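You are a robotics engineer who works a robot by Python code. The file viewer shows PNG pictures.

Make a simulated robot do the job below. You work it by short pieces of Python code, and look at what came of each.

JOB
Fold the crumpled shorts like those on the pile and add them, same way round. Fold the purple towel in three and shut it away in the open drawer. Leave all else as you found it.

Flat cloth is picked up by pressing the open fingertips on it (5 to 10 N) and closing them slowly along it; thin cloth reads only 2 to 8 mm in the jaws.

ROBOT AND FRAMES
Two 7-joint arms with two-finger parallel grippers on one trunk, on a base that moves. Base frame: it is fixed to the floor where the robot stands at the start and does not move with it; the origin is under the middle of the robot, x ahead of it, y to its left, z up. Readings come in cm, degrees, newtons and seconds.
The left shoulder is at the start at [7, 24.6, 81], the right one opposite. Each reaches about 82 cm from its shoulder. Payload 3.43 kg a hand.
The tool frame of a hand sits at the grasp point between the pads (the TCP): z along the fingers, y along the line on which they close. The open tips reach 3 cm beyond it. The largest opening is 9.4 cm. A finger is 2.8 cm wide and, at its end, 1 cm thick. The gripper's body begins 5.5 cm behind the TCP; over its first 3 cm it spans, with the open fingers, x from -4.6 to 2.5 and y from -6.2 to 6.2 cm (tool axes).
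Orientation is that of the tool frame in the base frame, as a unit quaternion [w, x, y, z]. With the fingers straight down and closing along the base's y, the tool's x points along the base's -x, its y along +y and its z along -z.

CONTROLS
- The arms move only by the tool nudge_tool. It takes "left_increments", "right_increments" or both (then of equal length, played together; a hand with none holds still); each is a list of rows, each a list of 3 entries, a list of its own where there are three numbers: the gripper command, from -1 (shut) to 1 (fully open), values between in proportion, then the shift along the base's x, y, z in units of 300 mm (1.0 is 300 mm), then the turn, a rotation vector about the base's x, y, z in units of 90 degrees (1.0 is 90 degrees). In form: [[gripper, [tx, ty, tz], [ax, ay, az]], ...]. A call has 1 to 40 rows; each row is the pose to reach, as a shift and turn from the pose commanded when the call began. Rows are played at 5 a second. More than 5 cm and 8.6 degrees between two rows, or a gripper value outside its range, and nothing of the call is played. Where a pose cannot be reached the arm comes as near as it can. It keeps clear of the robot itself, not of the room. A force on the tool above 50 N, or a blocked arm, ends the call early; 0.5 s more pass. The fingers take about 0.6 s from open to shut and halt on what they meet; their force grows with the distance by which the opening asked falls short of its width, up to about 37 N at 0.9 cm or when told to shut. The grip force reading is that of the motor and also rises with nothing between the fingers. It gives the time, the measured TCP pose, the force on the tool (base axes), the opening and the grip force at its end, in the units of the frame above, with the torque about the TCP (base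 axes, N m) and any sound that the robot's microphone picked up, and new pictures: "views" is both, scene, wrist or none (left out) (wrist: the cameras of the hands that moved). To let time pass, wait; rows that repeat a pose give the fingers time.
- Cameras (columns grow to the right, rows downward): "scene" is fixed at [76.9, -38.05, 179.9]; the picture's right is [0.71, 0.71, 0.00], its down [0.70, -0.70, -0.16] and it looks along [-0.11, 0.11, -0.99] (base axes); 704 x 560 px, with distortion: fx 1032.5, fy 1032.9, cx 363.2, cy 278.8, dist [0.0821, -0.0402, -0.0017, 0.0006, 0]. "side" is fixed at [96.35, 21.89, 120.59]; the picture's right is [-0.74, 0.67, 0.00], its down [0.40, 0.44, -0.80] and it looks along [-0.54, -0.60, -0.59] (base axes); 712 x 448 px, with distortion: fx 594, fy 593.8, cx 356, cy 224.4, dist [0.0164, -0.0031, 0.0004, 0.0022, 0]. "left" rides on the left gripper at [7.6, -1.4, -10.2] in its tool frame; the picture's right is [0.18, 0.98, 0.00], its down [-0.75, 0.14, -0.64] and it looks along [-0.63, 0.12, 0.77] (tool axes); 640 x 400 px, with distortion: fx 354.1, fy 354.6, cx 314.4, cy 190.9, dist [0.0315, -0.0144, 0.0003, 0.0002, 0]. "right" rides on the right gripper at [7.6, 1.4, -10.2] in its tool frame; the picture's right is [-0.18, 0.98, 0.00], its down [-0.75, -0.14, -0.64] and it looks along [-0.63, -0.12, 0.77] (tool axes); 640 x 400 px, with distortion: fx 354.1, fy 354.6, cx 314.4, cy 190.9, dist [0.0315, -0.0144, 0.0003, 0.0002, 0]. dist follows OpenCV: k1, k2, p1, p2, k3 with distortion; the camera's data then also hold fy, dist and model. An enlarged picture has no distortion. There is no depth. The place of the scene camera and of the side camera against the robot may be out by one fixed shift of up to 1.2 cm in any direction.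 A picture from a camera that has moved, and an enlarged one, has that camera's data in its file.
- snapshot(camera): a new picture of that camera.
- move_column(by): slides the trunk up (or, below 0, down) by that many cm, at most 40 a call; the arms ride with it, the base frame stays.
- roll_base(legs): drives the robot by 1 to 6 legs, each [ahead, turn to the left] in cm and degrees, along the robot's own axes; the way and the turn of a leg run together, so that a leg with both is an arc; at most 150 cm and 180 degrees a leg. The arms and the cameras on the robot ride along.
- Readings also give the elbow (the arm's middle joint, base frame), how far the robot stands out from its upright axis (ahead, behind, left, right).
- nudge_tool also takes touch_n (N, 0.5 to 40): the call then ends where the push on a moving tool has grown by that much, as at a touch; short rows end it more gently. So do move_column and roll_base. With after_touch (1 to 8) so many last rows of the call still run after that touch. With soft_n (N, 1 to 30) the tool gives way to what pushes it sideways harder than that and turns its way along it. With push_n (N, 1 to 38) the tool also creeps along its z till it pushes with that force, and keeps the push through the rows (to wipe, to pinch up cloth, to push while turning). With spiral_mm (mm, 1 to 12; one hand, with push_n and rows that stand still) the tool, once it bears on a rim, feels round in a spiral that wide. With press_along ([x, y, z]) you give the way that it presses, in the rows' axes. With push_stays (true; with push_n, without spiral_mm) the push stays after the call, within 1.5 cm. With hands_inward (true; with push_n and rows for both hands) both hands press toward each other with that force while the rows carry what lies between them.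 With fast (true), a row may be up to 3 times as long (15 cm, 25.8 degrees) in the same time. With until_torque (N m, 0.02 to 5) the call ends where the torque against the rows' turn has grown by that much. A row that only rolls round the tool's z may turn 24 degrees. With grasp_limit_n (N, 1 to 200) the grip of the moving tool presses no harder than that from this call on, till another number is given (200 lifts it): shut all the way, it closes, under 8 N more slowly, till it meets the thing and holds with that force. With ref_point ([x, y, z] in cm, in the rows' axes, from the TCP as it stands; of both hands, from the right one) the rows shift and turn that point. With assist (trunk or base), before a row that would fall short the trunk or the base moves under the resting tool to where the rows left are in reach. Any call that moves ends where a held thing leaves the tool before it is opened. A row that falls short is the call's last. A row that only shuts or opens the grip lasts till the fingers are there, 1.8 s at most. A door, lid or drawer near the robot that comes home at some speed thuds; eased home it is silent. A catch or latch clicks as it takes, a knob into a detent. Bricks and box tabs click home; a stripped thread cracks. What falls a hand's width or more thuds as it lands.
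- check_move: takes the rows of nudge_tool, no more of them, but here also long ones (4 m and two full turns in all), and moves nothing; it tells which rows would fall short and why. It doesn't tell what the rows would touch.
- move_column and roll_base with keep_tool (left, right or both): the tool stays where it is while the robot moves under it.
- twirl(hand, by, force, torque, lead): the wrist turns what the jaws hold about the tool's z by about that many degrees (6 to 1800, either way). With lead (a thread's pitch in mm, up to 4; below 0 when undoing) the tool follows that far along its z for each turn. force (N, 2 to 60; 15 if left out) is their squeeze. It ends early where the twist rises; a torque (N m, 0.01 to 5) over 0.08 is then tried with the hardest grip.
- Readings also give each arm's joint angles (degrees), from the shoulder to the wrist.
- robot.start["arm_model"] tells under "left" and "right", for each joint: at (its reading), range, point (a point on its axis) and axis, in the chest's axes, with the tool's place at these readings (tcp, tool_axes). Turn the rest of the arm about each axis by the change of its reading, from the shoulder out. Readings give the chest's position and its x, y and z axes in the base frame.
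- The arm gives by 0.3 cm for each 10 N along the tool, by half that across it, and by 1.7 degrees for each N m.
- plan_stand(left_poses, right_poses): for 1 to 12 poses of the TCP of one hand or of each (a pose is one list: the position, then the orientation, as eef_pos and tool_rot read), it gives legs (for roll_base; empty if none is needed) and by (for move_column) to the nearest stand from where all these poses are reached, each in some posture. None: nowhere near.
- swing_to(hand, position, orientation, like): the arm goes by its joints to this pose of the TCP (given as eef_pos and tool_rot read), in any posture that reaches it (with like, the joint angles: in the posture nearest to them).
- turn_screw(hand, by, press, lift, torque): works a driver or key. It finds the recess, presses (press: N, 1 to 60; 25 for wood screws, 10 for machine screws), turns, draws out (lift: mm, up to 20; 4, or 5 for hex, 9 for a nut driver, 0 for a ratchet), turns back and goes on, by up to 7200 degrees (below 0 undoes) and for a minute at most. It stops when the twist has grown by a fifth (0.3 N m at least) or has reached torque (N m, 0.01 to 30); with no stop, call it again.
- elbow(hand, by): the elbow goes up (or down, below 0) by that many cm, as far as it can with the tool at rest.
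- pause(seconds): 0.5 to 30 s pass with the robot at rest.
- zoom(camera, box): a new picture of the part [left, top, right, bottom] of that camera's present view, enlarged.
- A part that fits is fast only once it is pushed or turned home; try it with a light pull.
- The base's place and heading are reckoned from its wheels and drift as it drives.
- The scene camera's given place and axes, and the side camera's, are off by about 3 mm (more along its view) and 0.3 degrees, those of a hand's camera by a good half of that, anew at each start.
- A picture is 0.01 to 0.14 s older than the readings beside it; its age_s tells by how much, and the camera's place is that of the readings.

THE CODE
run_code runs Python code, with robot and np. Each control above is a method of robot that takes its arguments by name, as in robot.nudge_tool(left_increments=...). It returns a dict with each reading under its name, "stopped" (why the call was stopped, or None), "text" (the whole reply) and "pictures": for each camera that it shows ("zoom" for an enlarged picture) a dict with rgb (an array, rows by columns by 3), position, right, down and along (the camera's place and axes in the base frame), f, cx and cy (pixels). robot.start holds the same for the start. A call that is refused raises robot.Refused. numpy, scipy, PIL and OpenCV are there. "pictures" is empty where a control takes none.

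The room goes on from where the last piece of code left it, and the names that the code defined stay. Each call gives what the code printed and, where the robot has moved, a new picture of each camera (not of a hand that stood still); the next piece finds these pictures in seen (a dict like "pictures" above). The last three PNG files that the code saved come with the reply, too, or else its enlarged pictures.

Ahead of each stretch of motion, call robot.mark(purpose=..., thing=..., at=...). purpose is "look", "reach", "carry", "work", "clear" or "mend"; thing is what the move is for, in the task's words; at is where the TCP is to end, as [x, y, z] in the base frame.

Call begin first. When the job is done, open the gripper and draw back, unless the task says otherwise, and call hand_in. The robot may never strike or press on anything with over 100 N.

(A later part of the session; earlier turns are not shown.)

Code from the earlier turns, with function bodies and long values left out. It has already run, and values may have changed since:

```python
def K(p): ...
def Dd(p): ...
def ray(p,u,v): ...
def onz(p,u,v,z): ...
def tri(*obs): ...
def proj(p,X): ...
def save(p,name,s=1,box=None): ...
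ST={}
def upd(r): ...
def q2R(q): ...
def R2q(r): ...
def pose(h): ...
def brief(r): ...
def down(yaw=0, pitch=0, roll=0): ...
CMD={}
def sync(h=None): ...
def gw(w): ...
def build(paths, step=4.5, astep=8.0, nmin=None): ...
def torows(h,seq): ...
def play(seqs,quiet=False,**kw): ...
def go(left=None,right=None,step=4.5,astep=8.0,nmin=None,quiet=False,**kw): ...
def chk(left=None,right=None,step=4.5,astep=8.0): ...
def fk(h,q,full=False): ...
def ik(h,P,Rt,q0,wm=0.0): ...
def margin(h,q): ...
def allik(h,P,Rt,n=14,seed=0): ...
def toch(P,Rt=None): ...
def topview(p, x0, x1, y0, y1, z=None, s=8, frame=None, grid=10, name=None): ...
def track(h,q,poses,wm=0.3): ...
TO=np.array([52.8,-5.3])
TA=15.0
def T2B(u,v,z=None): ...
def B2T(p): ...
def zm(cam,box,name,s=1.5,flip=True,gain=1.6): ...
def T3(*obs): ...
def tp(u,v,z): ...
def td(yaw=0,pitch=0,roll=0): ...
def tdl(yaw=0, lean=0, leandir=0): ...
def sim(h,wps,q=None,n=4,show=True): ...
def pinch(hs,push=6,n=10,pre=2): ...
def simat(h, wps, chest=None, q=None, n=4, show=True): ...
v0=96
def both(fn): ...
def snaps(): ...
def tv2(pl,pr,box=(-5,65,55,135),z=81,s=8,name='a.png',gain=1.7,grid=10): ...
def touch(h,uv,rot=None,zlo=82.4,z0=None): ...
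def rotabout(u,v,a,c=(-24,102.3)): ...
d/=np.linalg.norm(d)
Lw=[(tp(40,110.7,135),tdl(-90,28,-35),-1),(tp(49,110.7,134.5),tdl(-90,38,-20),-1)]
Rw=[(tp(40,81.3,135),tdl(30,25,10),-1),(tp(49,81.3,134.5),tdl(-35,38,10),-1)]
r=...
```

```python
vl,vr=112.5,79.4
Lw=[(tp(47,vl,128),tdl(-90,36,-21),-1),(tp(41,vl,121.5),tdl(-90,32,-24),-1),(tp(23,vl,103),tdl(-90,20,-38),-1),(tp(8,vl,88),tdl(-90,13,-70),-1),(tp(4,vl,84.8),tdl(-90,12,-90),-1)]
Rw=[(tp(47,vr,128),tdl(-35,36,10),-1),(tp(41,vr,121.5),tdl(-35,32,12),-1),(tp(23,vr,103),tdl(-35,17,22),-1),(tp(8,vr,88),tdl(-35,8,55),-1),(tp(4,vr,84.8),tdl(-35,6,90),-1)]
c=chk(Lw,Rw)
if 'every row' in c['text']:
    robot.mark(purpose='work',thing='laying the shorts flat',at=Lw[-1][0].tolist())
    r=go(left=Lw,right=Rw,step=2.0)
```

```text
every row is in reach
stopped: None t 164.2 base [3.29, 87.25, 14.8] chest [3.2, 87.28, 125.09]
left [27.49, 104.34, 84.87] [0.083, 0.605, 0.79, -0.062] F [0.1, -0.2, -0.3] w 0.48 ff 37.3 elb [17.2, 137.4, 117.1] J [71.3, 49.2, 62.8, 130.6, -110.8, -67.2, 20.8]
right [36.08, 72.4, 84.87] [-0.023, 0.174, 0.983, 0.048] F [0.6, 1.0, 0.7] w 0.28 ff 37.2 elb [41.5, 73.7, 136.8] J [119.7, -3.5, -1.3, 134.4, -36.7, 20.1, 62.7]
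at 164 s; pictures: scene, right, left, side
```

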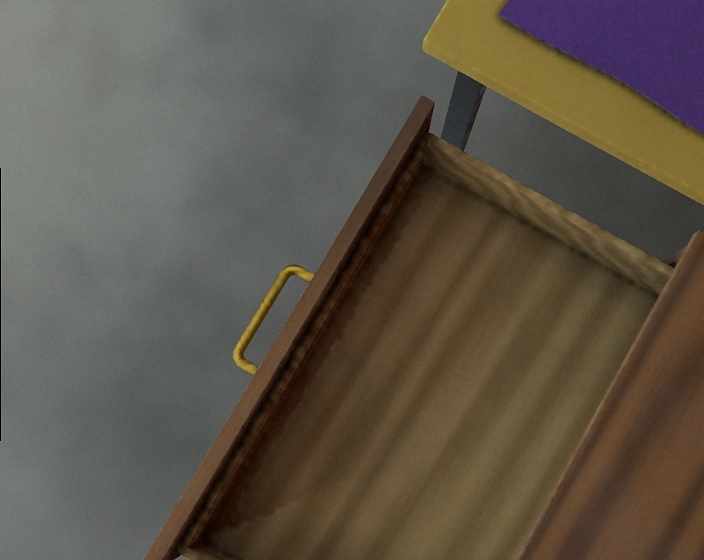

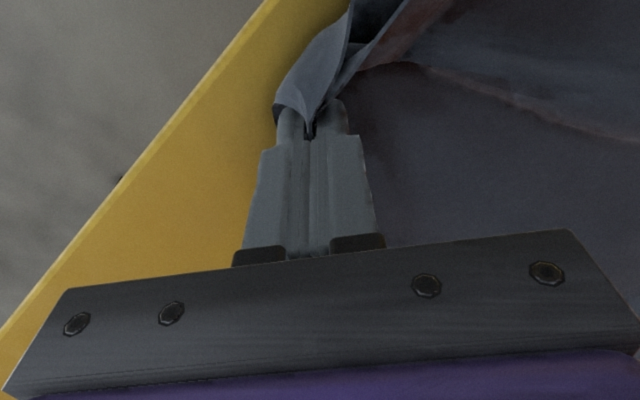

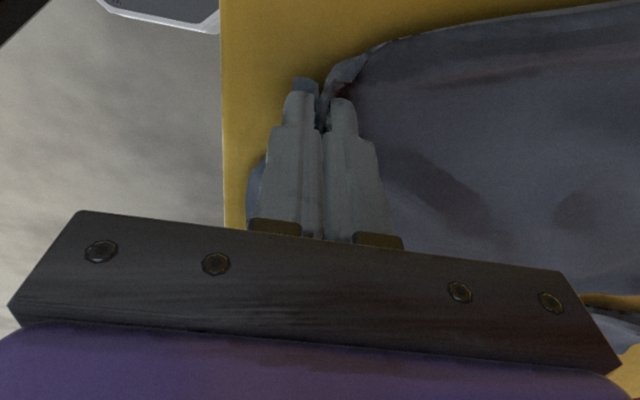

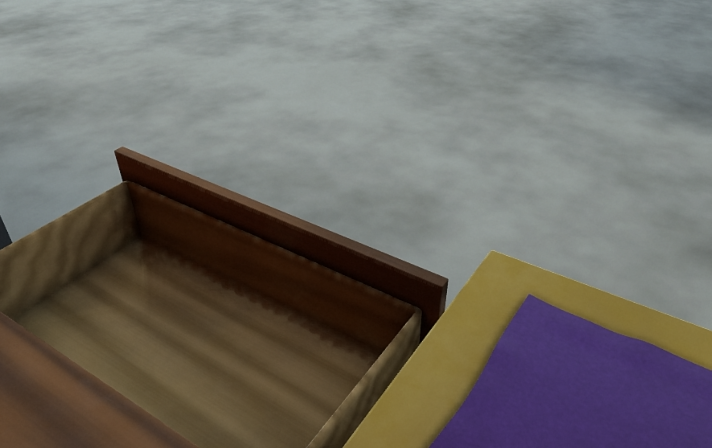

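```python
Lw=[(None,None,gw(4)),(tp(4.5,vl+1,91),tdl(-90,10,-90),gw(6)),(tp(24,v0+31,120),tdl(-88,0,0),1)]
Rw=[(None,None,gw(4)),(tp(4.5,vr-1,91),tdl(-30,6,90),gw(6)),(tp(24,v0-31,120),tdl(85,0,0),1)]
c=chk(Lw,Rw)
robot.mark(purpose='clear',thing='the shorts',at=Lw[-1][0].tolist())
r=go(left=Lw,right=Rw,nmin=[3,2,1])
pl,pr=snaps();tv2(pl,pr,box=(-5,60,58,134),z=80.6,s=8.5)
```

```text
every row is in reach
stopped: None t 174.6 base [3.29, 87.25, 14.8] chest [3.18, 87.28, 125.08]
left [43.03, 123.61, 120.01] [0.002, 0.595, 0.804, 0.002] F [-0.1, -0.7, -0.2] w 9.38 ff 0.0 elb [13.7, 139.0, 133.1] J [117.7, 56.9, 79.5, 104.5, -30.5, -122.0, 1.7]
right [59.14, 63.68, 120.04] [0.001, 0.766, -0.643, -0.001] F [-0.2, 0.6, 0.5] w 9.2 ff 0.0 elb [30.4, 46.7, 142.5] J [161.1, 50.0, 19.6, 99.0, -23.6, -97.3, -35.8]
at 175 s; pictures: scene, right, left, side, a.png
```

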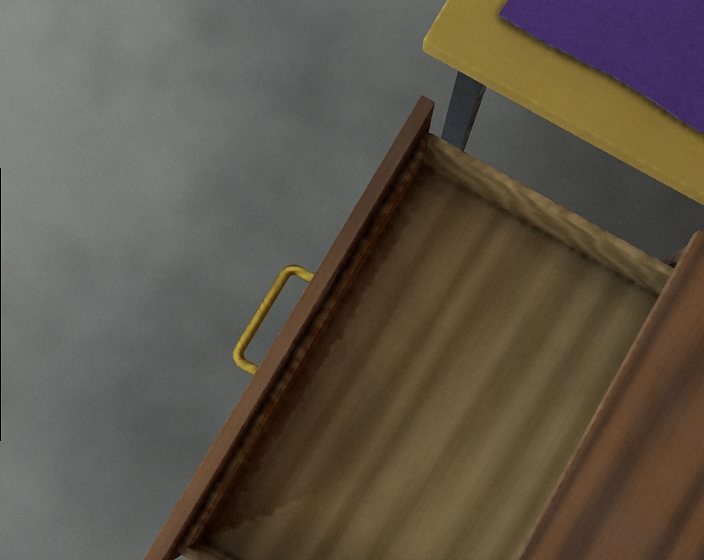

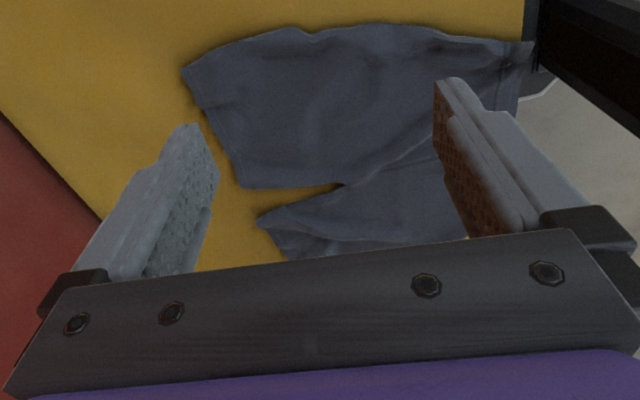

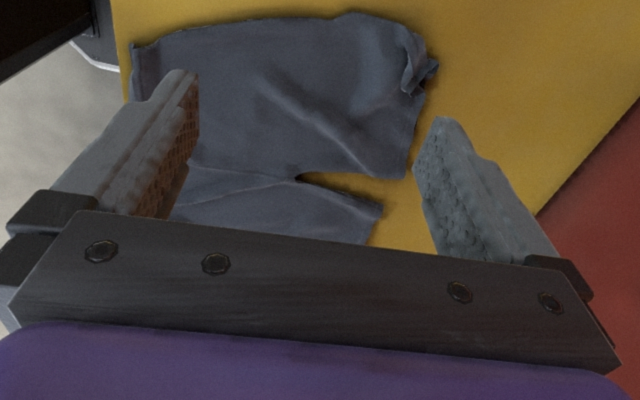

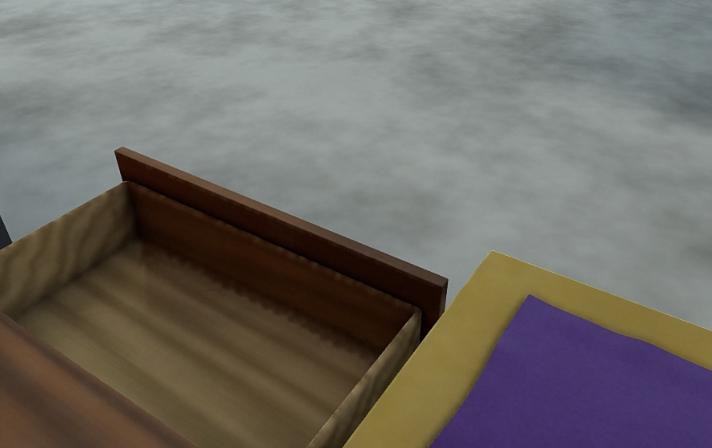

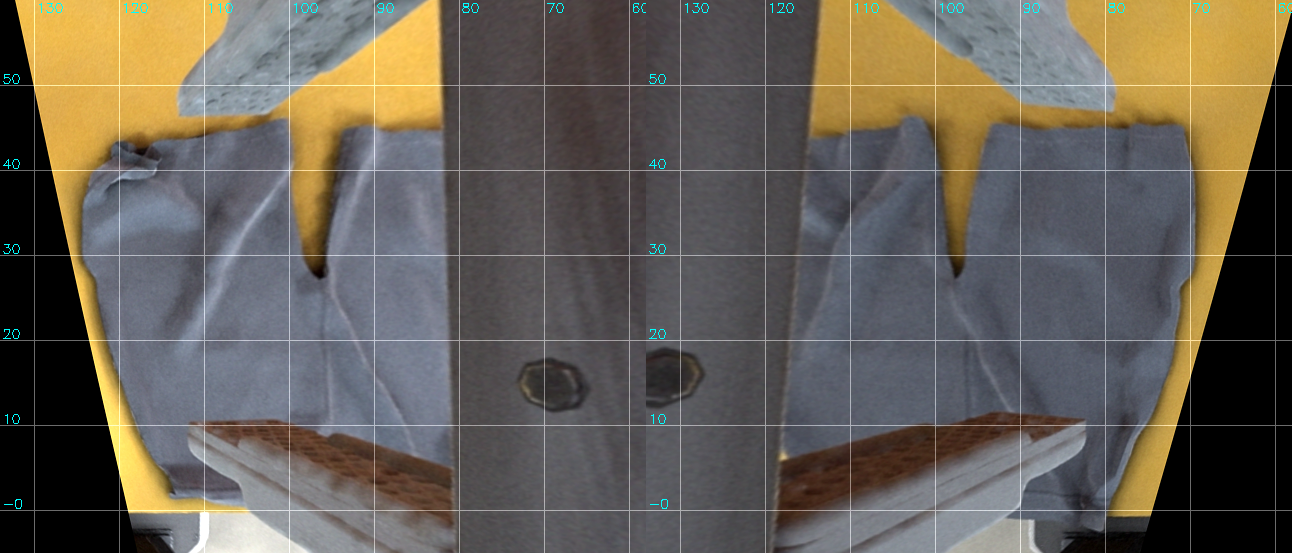

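```python
pL13,pR13=pl,pr
zL13=zm('left',[340,5,460,115],'a.png',1.8,False,2.2);zR13=zm('right',[410,10,560,130],'b.png',1.8,False,2.4);zL13b=zm('left',[100,10,240,120],'c.png',1.6,False,2.4)
```

```text
at 175 s; pictures: a.png, b.png, c.png
```

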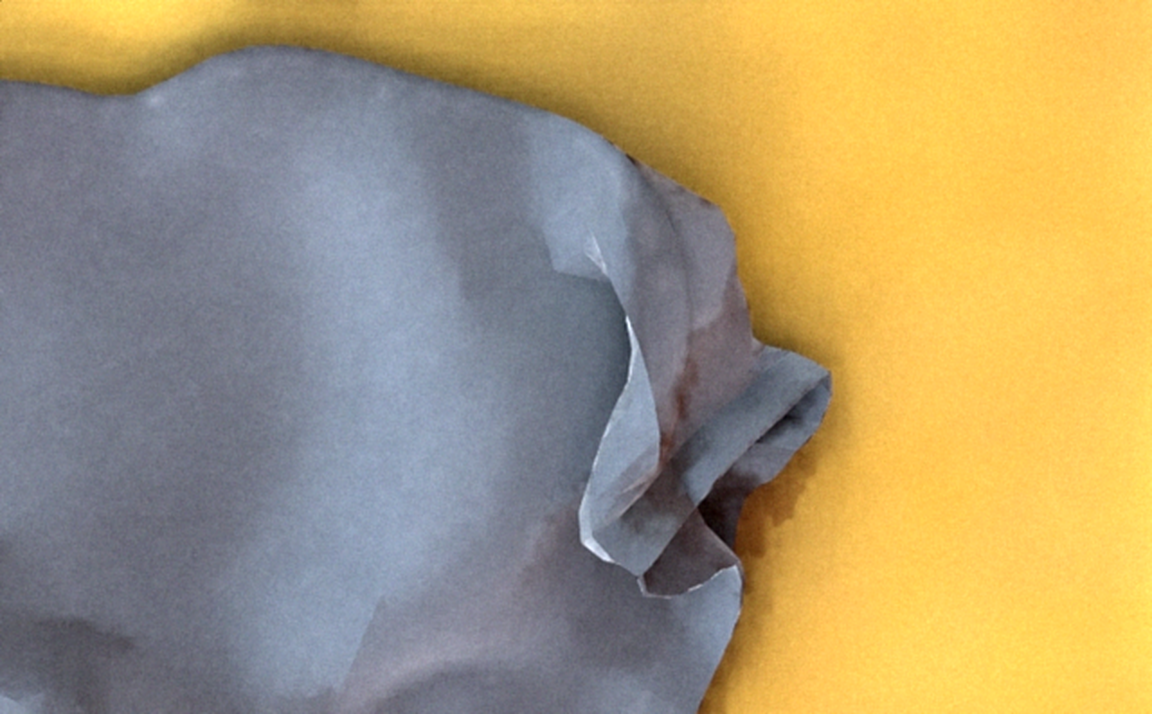

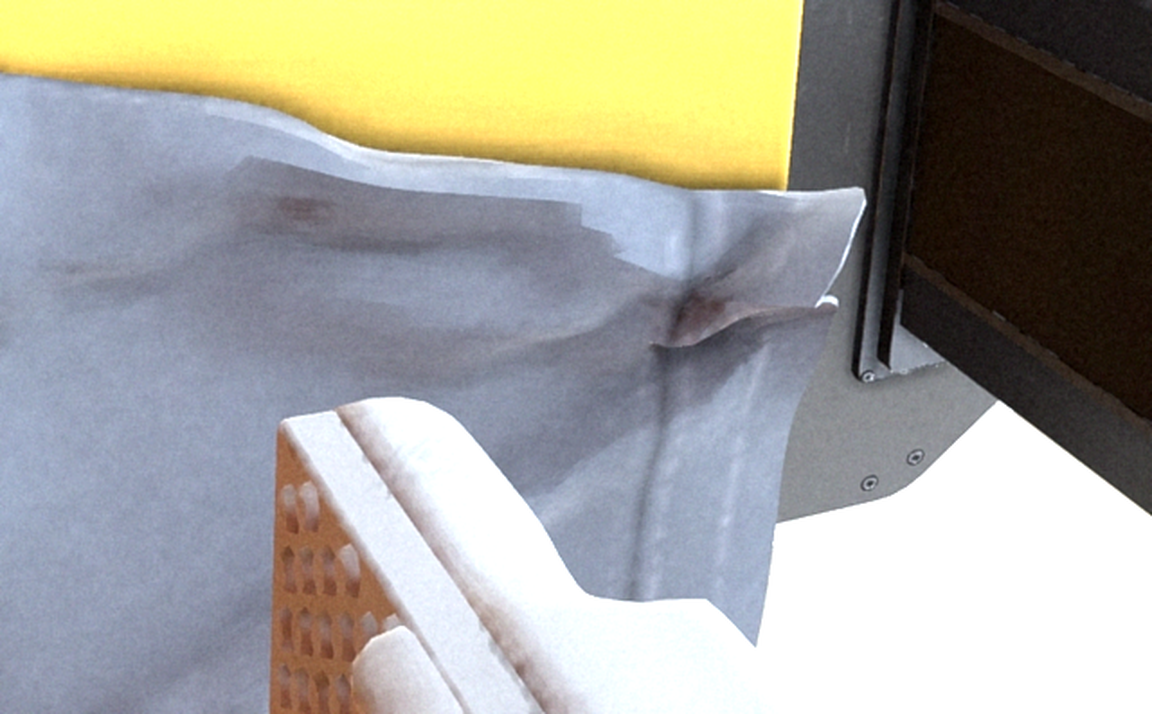

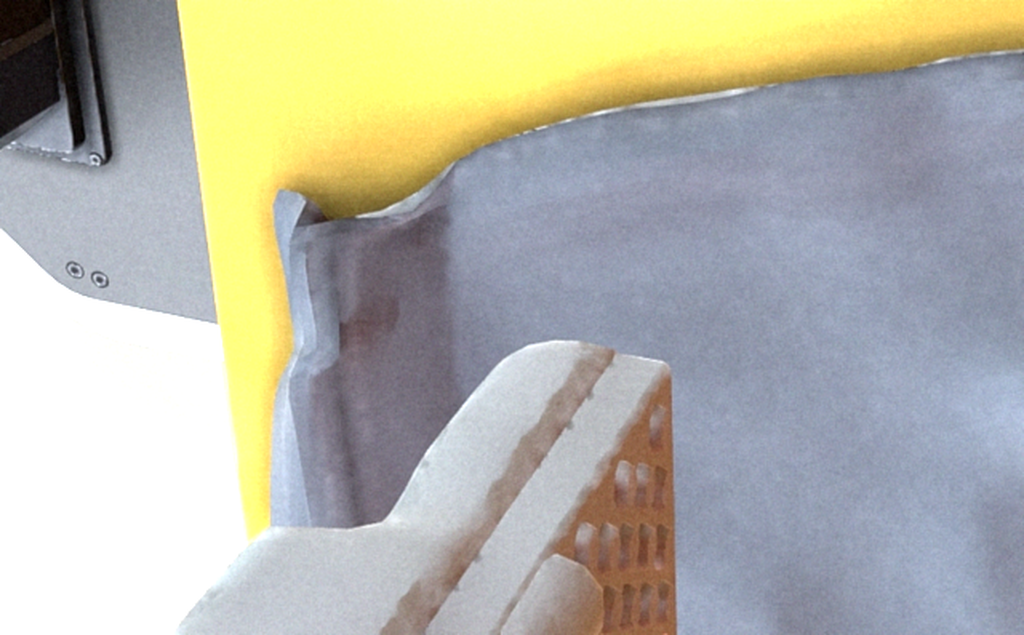

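```python
for hd,cz in((-50,117),(-60,117),(-60,125)):
    print('heading',hd,cz)
    simat('left',[(tp(43,122,95),tdl(-90)),(tp(43,122,83.4),tdl(-90)),(tp(43,97,108),tdl(-90)),(tp(43.5,72,85),tdl(-90,15,-45))],chest=(-24,102.3,cz,hd),q=np.array(ST['left_joint angles']))
    simat('right',[(tp(3,112,95),tdl(0)),(tp(3,112,83.4),tdl(0)),(tp(2,97,99),tdl(0)),(tp(1.5,81,85),tdl(0))],chest=(-24,102.3,cz,hd))
```

```text
heading -50 117
left [ 43. 122.  95.] [  85.  116.   88.  100.  -58. -100.  -25.] err 0.00 margin 31
left [ 43.  122.   83.4] [ 82. 110.  72.  94. -68. -75. -35.] err 0.00 margin 32
left [ 43.  97. 108.] [ 117.   79.   75.   93.  -40. -127.   18.] err 0.00 margin 37
left [43.5 72.  85. ] [ 92.  37.  60.  61. -65. -61.   1.] err 0.00 margin 53
right [  3. 112.  95.] [  52.  -23.   90.  102.  -78. -127.  114.] err 8.04 margin 0
right [  3.  112.   83.4] [  12.  -23.   90.   88. -118. -134.   95.] err 7.14 margin 0
right [ 2. 97. 99.] [101. -15.  87. 104. -51. -99.  98.] err 3.21 margin 0
right [ 1.5 81.  85. ] [ 87.   8.  71. 107. -74. -86.  76.] err 0.00 margin 14
heading -60 117
left [ 43. 122.  95.] [ 71. 132.  90. 101. -54. -88. -37.] err 0.00 margin 15
left [ 43.  122.   83.4] [ 57. 121.  79.  95. -57. -58. -48.] err 0.00 margin 17
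left [ 43.  97. 108.] [  96.   98.  100.  100.  -37. -135.   23.] err 0.00 margin 24
left [43.5 72.  85. ] [ 93.  57.  63.  75. -74. -63.   8.] err 0.00 margin 44
right [  3. 112.  95.] [ -34.  -23.   89.  103. -164. -141.   64.] err 9.35 margin 0
right [  3.  112.   83.4] [  -8.  -23.   90.   88. -139. -132.   76.] err 8.31 margin 0
right [ 2. 97. 99.] [  95.  -23.   90.   98.  -52. -105.   94.] err 5.08 margin 0
right [ 1.5 81.  85. ] [ 80.  -1.  76.  99. -74. -94.  70.] err 0.01 margin 6
heading -60 125
left [ 43. 122.  95.] [ 56. 125.  84.  98. -55. -64. -47.] err 0.00 margin 21
left [ 43.  122.   83.4] [ 55. 109.  69.  86. -56. -44. -55.] err 0.00 margin 25
left [ 43.  97. 108.] [  92.  101.   92.  103.  -52. -114.   10.] err 0.00 margin 32
left [43.5 72.  85. ] [ 83.  51.  60.  66. -75. -51.   3.] err 0.00 margin 44
right [  3. 112.  95.] [ -10.  -23.   90.   93. -138. -140.   79.] err 6.59 margin 0
right [  3.  112.   83.4] [  -5.  -23.   90.   76. -146. -116.   68.] err 5.80 margin 0
right [ 2. 97. 99.] [  68.  -22.   86.   96.  -69. -119.   98.] err 3.15 margin 0
right [ 1.5 81.  85. ] [ 65.  -1.  76.  90. -88. -93.  66.] err 0.00 margin 7
at 175 s; pictures: none, as the robot has not moved
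```

```python
Lw=[(tp(33,126,108),tdl(-75,4,0),1),(tp(38,125,96),tdl(-60,8,0),gw(8))]
Rw=[(tp(14,85,112),td(85),1),(tp(5,104,97),td(85),gw(7))]
sim('left',Lw);sim('right',Rw);c=chk(Lw,Rw)
if 'every row' in c['text']:
    robot.mark(purpose='reach',thing='left hem and waist corners of the shorts',at=tp(42,119,85).tolist())
    r=go(left=Lw,right=Rw)
    zL14=zm('left',[200,30,440,190],'a.png',2,False,2.2);zR14=zm('right',[200,50,440,230],'b.png',2,False,2.2)
```

```text
left [ 33. 126. 108.] [113.  44.  62.  89. -49. -90.  -8.] err 0.00 margin 42
left [ 38. 125.  96.] [101.  33.  54.  75. -58. -68.  -3.] err 0.00 margin 56
right [ 14.  85. 112.] [ 121.   56.   69.  129.  -42. -101.   15.] err 0.00 margin 15
right [  5. 104.  97.] [100.  13.  67. 122. -70. -80.  45.] err 0.00 margin 13
every row is in reach
stopped: None t 177.6 base [3.29, 87.25, 14.8] chest [3.19, 87.26, 124.72]
left [57.1, 125.28, 95.93] [0.053, 0.382, 0.922, 0.043] F [-0.3, 0.1, -0.3] w 7.98 ff 0.1 elb [23.6, 134.0, 123.6] J [89.4, 37.3, 74.2, 74.8, -68.4, -80.7, 1.9]
right [30.66, 96.34, 97.03] [0.002, 0.765, -0.643, -0.002] F [-0.1, 0.4, 0.6] w 7.0 ff 0.0 elb [34.0, 78.0, 144.0] J [137.4, -11.3, 47.6, 122.6, -43.3, -35.2, 15.9]
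at 178 s; pictures: scene, right, left, side, a.png, b.png
```

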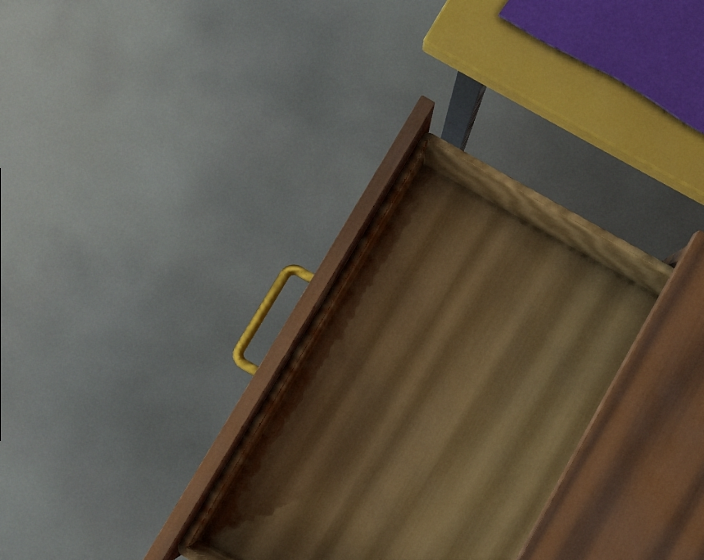

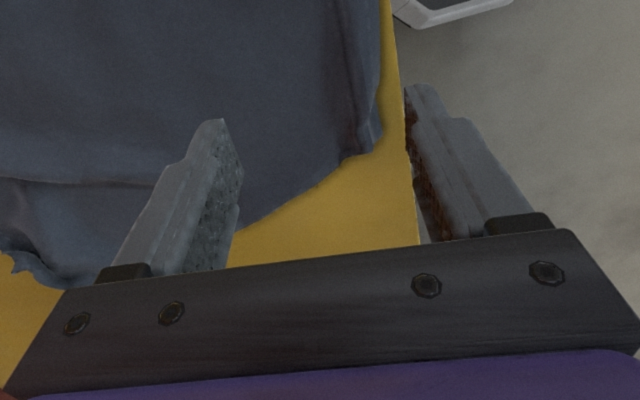

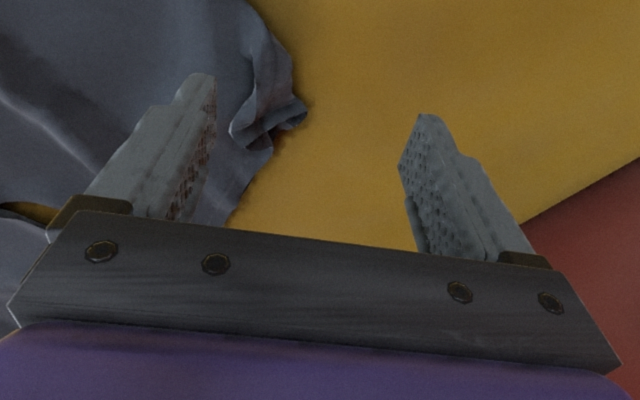

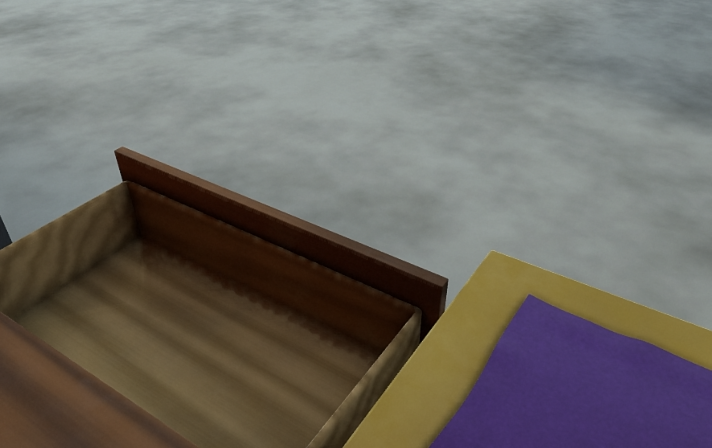

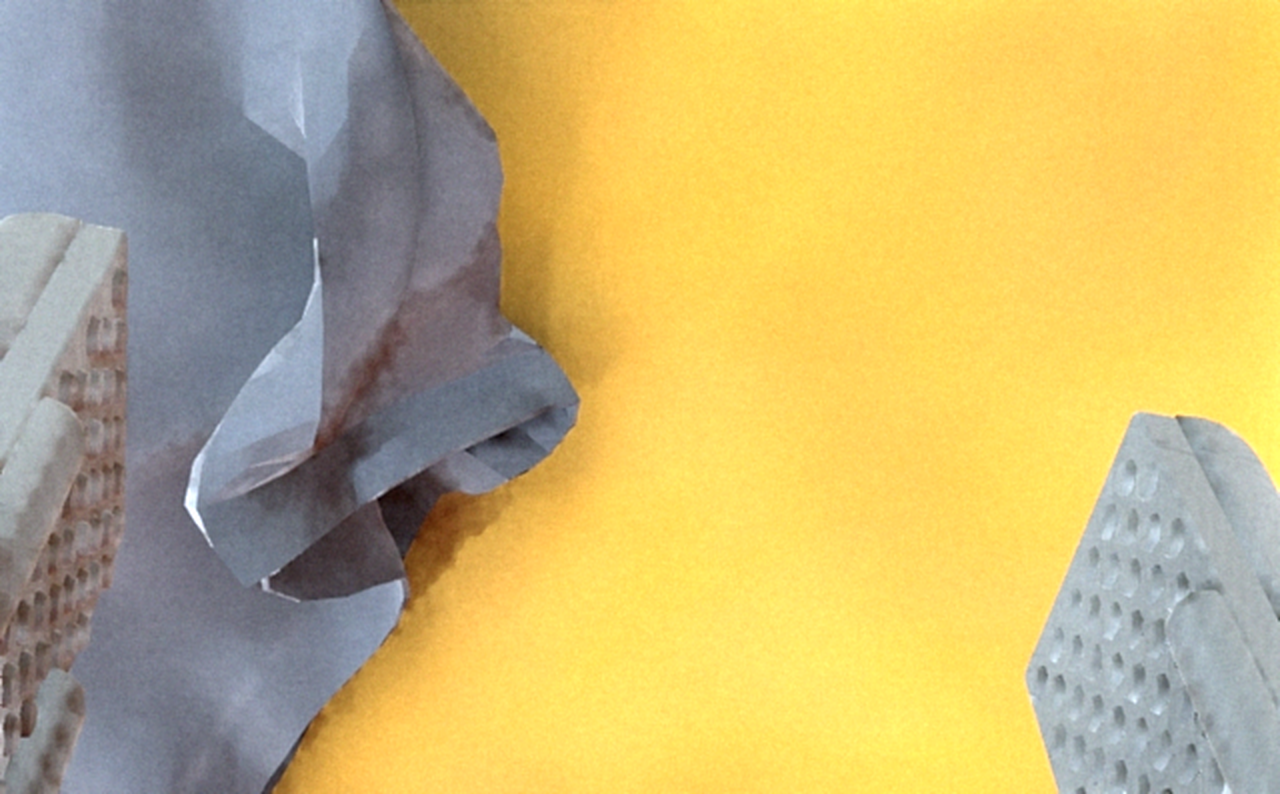

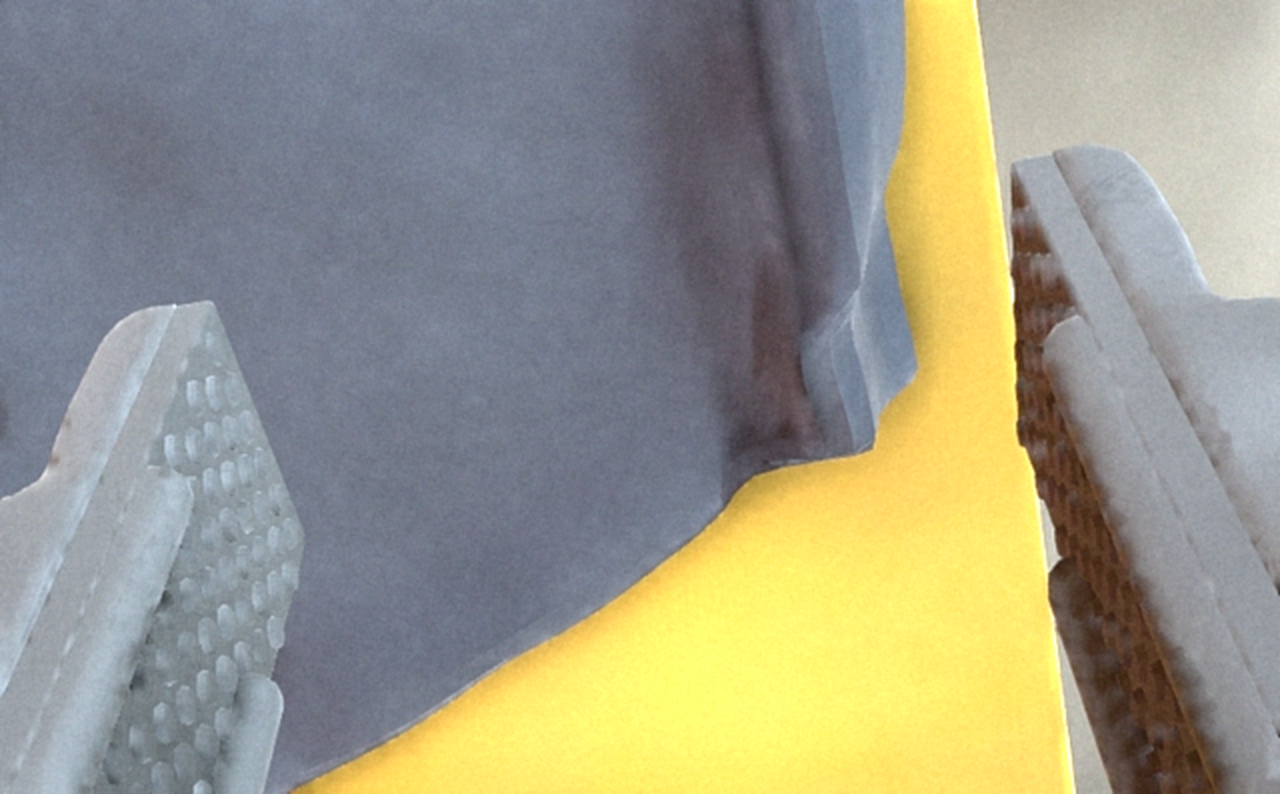

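```python
pL14,pR14=seen['left'],seen['right']
for n,a,b in(('tip',(581,535),(187,507)),('tip2',(640,578),(249,585)),('far bulge',(830,375),(579,402)),('hem root',(738,568),(403,580)),('side',(722,208),(495,137)),('ridge',(627,320),(316,245)),('mid',(697,505),(378,500)),('seam end',(662,468),(320,448))):
    print(n,T3((zL13,a[0]/1.8,a[1]/1.8),(zL14,b[0]/2,b[1]/2)))
print('waist',T3((zL13b,280/1.6,190/1.6),(zR14,872/2,448/2)),T3((zL13b,450/1.6,165/1.6),(zR14,722/2,512/2)),T3((zL13b,298/1.6,355/1.6),(zR14,858/2,290/2)))
a=topview(zL14,32,52,108,130,z=82,s=30,frame=(TO,TA),grid=2);b=topview(zR14,-4,16,102,122,z=81,s=30,frame=(TO,TA),grid=2);save(np.clip(np.hstack([a,b])*2.2,0,255),'a.png')
```

```text
tip (array([ 38.03, 117.62,  84.74]), [0.04, 0.04])
tip2 (array([ 39.44, 117.09,  84.94]), [0.02, 0.02])
far bulge (array([ 42.65, 121.05,  82.1 ]), [0.04, 0.04])
hem root (array([ 42.62, 116.58,  81.86]), [0.05, 0.05])
side (array([ 38.39, 124.15,  84.14]), [0.01, 0.01])
ridge (array([ 37.23, 121.97,  84.87]), [0.03, 0.03])
mid (array([ 41.06, 117.91,  82.34]), [0.05, 0.05])
seam end (array([ 39.28, 119.1 ,  84.06]), [0.04, 0.04])
waist (array([  2.25, 114.44,  81.61]), [0.27, 0.27]) (array([  5.65, 115.59,  80.87]), [0.11, 0.11]) (array([  2.14, 110.71,  81.88]), [0.03, 0.03])
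at 178 s; pictures: a.png
```

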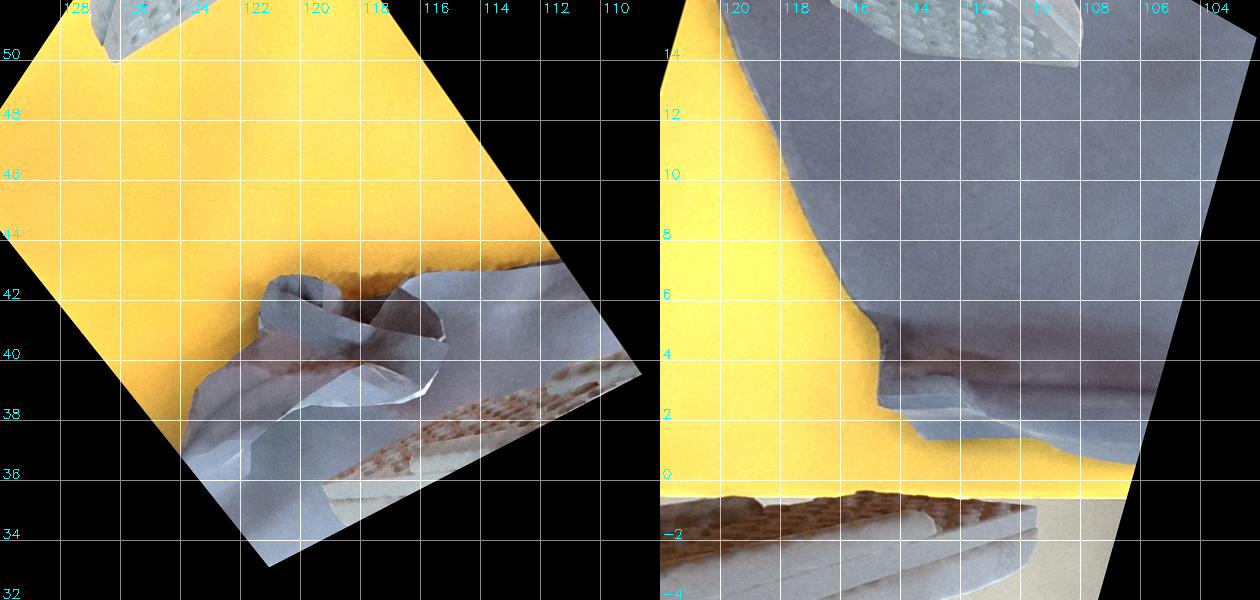

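```python
sync()
Lw=[(tp(38.9,118.2,91),tdl(-80,8,0),gw(6)),(tp(38.6,118.1,86),tdl(-80,8,0),gw(6))]
Rw=[(tp(2.9,112.6,89),td(90),gw(4.5)),(tp(2.8,112.7,83),td(90),gw(4.2))]
sim('left',Lw);sim('right',Rw);c=chk(Lw,Rw)
```

```text
left [ 38.9 118.2  91. ] [ 91.  22.  60.  65. -63. -68. -19.] err 0.00 margin 45
left [ 38.6 118.1  86. ] [ 86.  19.  57.  60. -64. -62. -22.] err 0.00 margin 42
right [  2.9 112.6  89. ] [ 75.  -1.  72. 103. -82. -92.  46.] err 0.00 margin 22
right [  2.8 112.7  83. ] [ 61.  -0.  73.  96. -93. -94.  42.] err 0.00 margin 22
every row is in reach
at 178 s; pictures: scene, side
```

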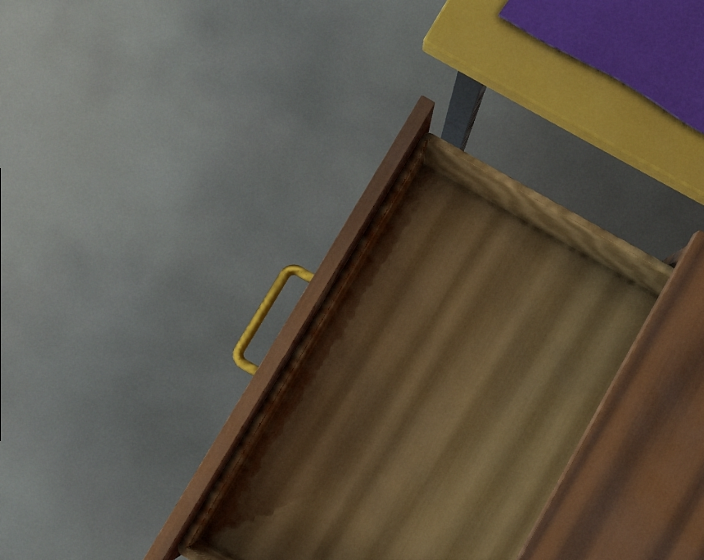

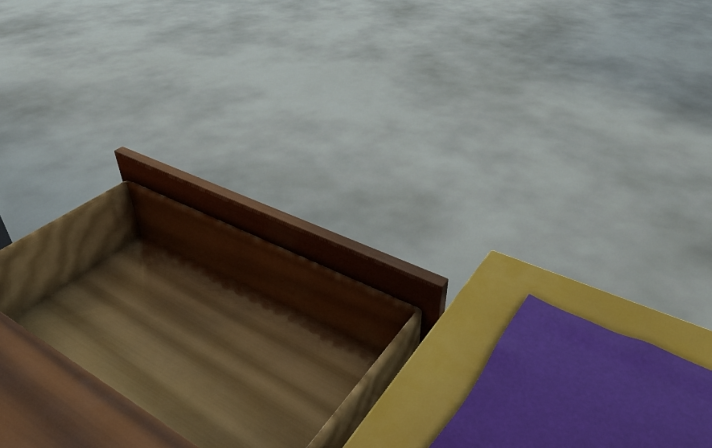

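```python
Lw=[(tp(38.9,118.2,91),tdl(-80,8,0),gw(6)),(tp(38.6,118.1,86),tdl(-80,8,0),gw(6))]
Rw=[(tp(2.9,112.6,90),td(90),gw(4.5)),(tp(2.8,112.7,84.6),td(90),gw(4.2))]
r=go(left=Lw,right=Rw,step=3)
print(B2T(ST['left_eef_pos']),B2T(ST['right_eef_pos']))
zL=zm('left',[150,30,490,240],'a.png',1.6,False,2.2);zR=zm('right',[150,30,490,240],'b.png',1.6,False,2.2)
```

```text
stopped: None t 180.2 base [3.29, 87.25, 14.8] chest [3.16, 87.33, 125.04]
left [59.54, 118.84, 86.04] [0.049, 0.537, 0.841, 0.051] F [0.1, -0.3, -0.2] w 5.96 ff 0.1 elb [27.6, 127.8, 118.0] J [76.9, 22.3, 75.3, 59.1, -76.5, -71.3, -19.2]
right [26.29, 104.37, 84.62] [-0.002, 0.793, -0.609, 0.003] F [-0.1, 0.0, 0.6] w 4.18 ff 0.1 elb [41.1, 79.9, 121.2] J [85.4, -10.6, 57.2, 97.8, -81.2, -69.8, 41.7]
[ 38.64 118.17  86.04] [  2.78 112.79  84.62]
at 180 s; pictures: scene, right, left, side, a.png, b.png
```

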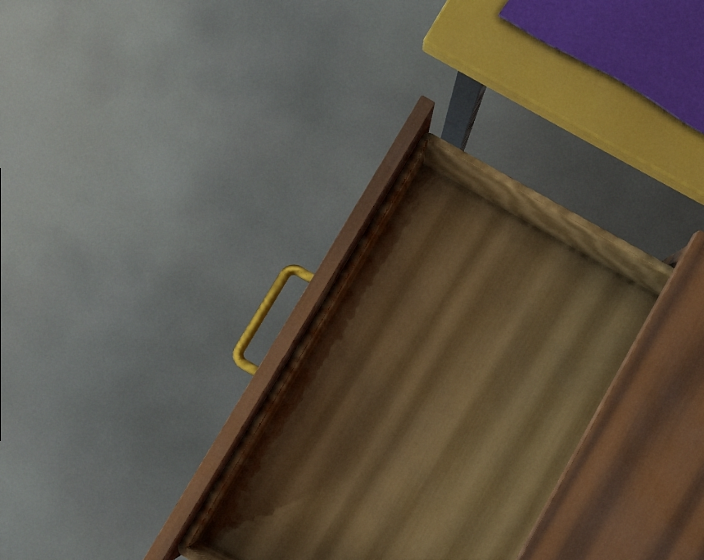

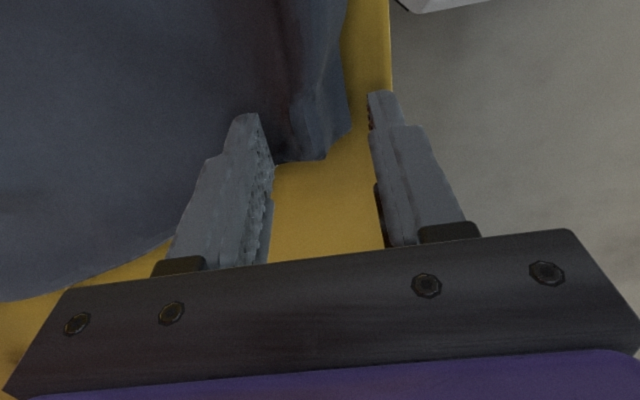

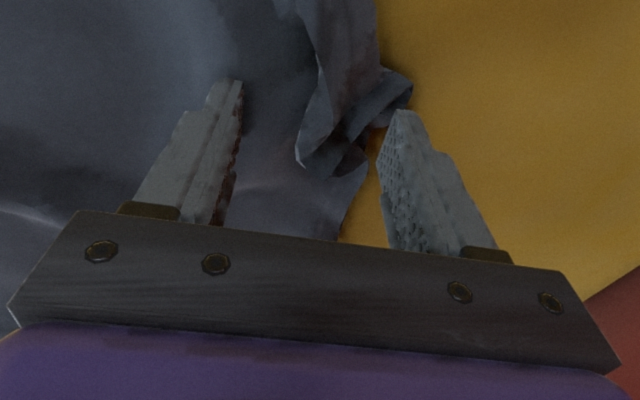

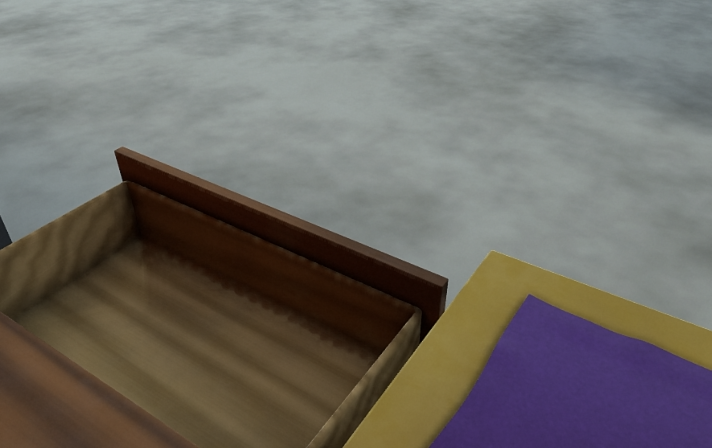

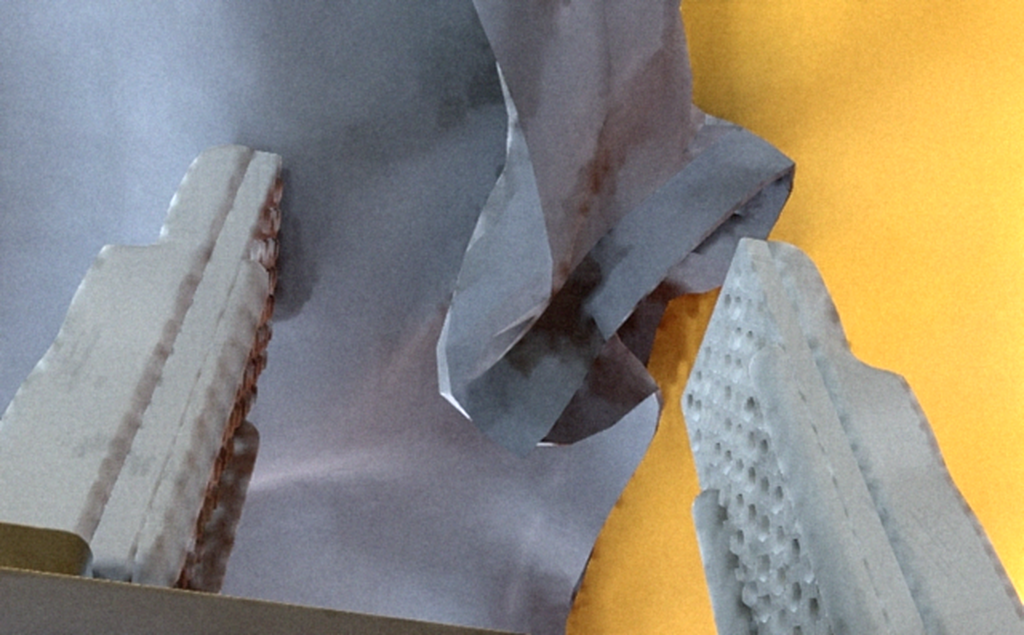

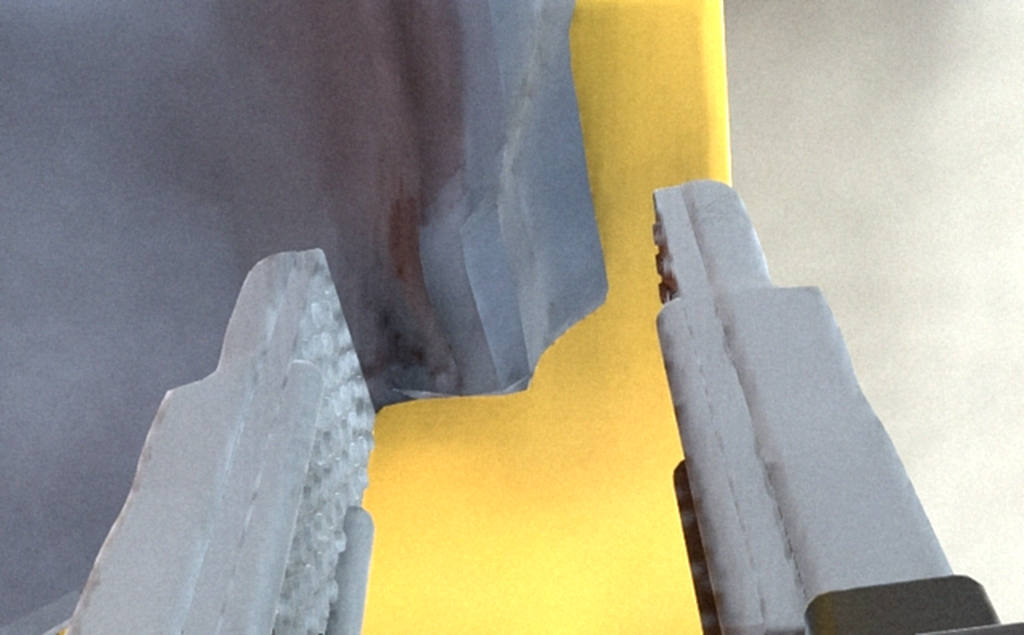

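```python
robot.mark(purpose='work',thing='left hem and waist corners of the shorts',at=tp(2.6,112.7,83.5).tolist())
Lw=[(None,None,gw(6)),(None,None,-1),(None,None,-1)]
Rw=[(tp(2.6,112.7,83.5),None,gw(4.2)),(None,None,-1),(None,None,-1)]
r=go(left=Lw,right=Rw,nmin=[3,6,2],grasp_limit_n=14)
print(B2T(ST['left_eef_pos']),B2T(ST['right_eef_pos']))
```

```text
stopped: None t 194.1 base [3.29, 87.25, 14.8] chest [3.18, 87.29, 125.04]
left [59.55, 118.82, 86.05] [0.048, 0.537, 0.841, 0.05] F [0.6, -0.4, -0.3] w 0.0 ff 0.1 elb [27.6, 127.8, 118.0] J [77.0, 22.2, 75.1, 59.0, -76.2, -71.3, -19.3]
right [26.16, 104.31, 83.6] [-0.001, 0.794, -0.608, 0.003] F [0.2, 0.5, 4.1] w 0.62 ff 16.7 elb [40.8, 80.2, 120.7] J [84.4, -11.4, 56.0, 96.4, -81.9, -68.8, 41.3]
[ 38.64 118.14  86.05] [  2.64 112.77  83.6 ]
at 194 s; pictures: scene, right, left, side
```

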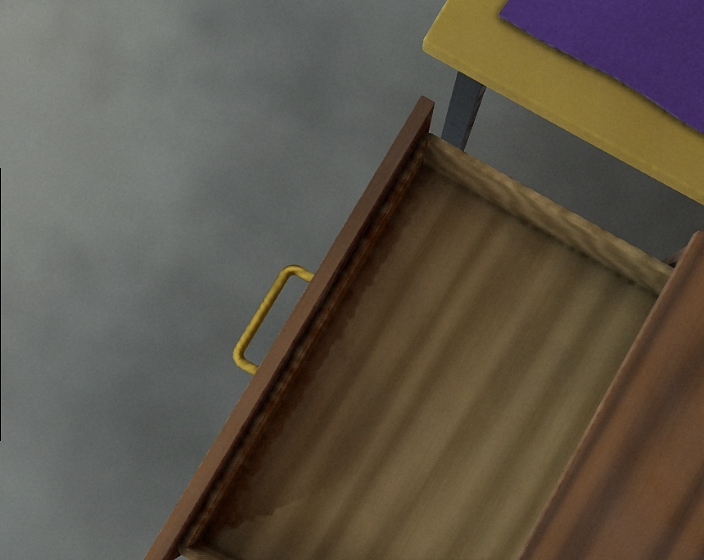

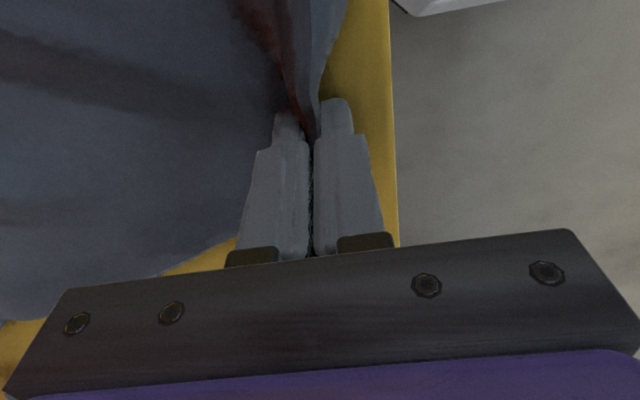

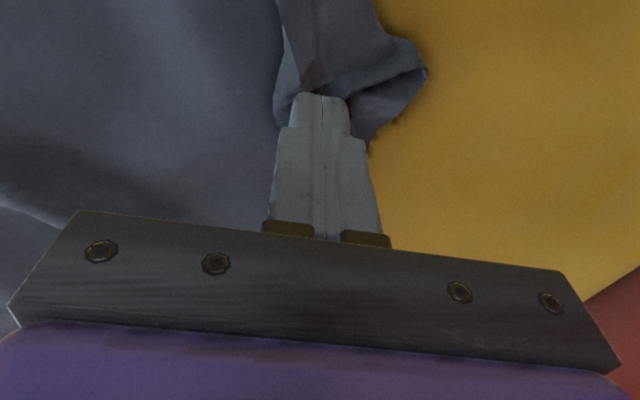

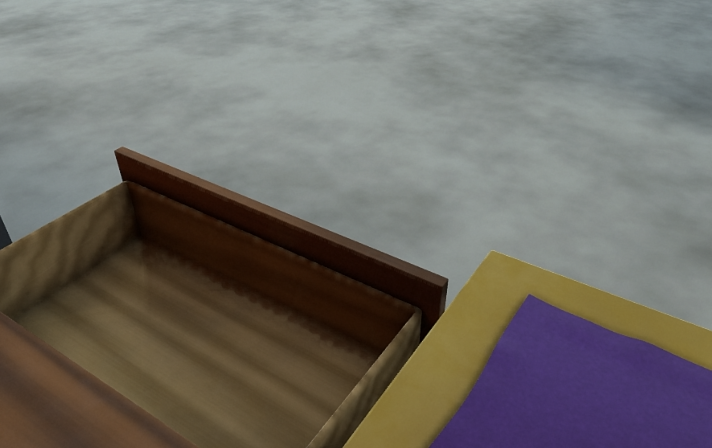

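```python
for n,a,b,c in(('tip',(581,535),(187,507),(440,392)),('tip2',(640,578),(249,585),(528,455)),('far bulge',(830,375),(579,402),(795,165)),('hem root',(738,568),(403,580),(659,393)),('seam end',(662,468),(320,448),(552,295))):
    print(n,T3((zL13,a[0]/1.8,a[1]/1.8),(zL14,b[0]/2,b[1]/2),(zL,c[0]/1.6,c[1]/1.6)),T3((zL14,b[0]/2,b[1]/2),(zL,c[0]/1.6,c[1]/1.6)))
z=zm('left',[220,10,460,170],'a.png',1.6,False,2.4)
```

```text
tip (array([ 38.17, 117.5 ,  84.46]), [0.08, 0.07, 0.1]) (array([ 38.73, 116.41,  82.87]), [0.06, 0.06])
tip2 (array([ 39.53, 117.07,  84.86]), [0.03, 0.09, 0.12]) (array([ 39.2 , 117.64,  85.64]), [0.09, 0.09])
far bulge (array([ 42.63, 121.06,  82.13]), [0.04, 0.04, 0.01]) (array([ 42.5 , 121.13,  82.33]), [0.02, 0.02])
hem root (array([ 42.62, 116.64,  81.94]), [0.03, 0.09, 0.08]) (array([ 41.95, 117.44,  83.18]), [0.04, 0.04])
seam end (array([ 39.31, 119.08,  84.  ]), [0.03, 0.05, 0.02]) (array([ 38.79, 119.79,  85.27]), [0.01, 0.01])
at 194 s; pictures: a.png
```

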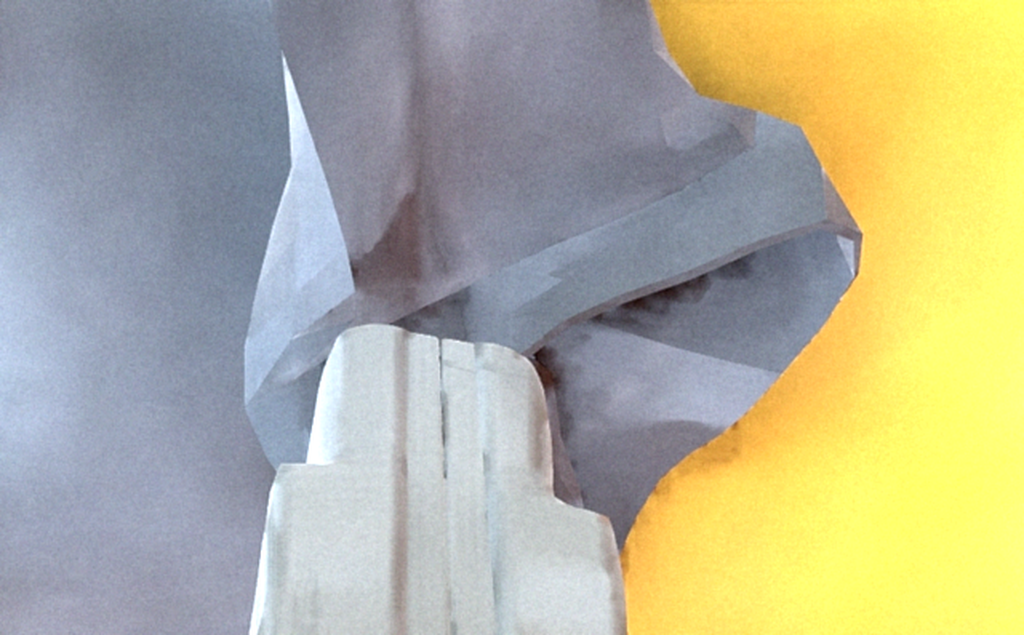

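```python
robot.mark(purpose='mend',thing='left hem corner of the shorts',at=tp(38.6,118.1,84.3).tolist())
r=go(left=[(tp(38.6,118.1,87.5),None,gw(6.5))],nmin=4,quiet=True)
zLb=zm('left',[150,30,490,240],'a.png',1.6,False,2.2)
print(B2T(ST['left_eef_pos']))
```

```text
[ 38.66 118.16  87.52]
at 195 s; pictures: scene, left, side, a.png
```

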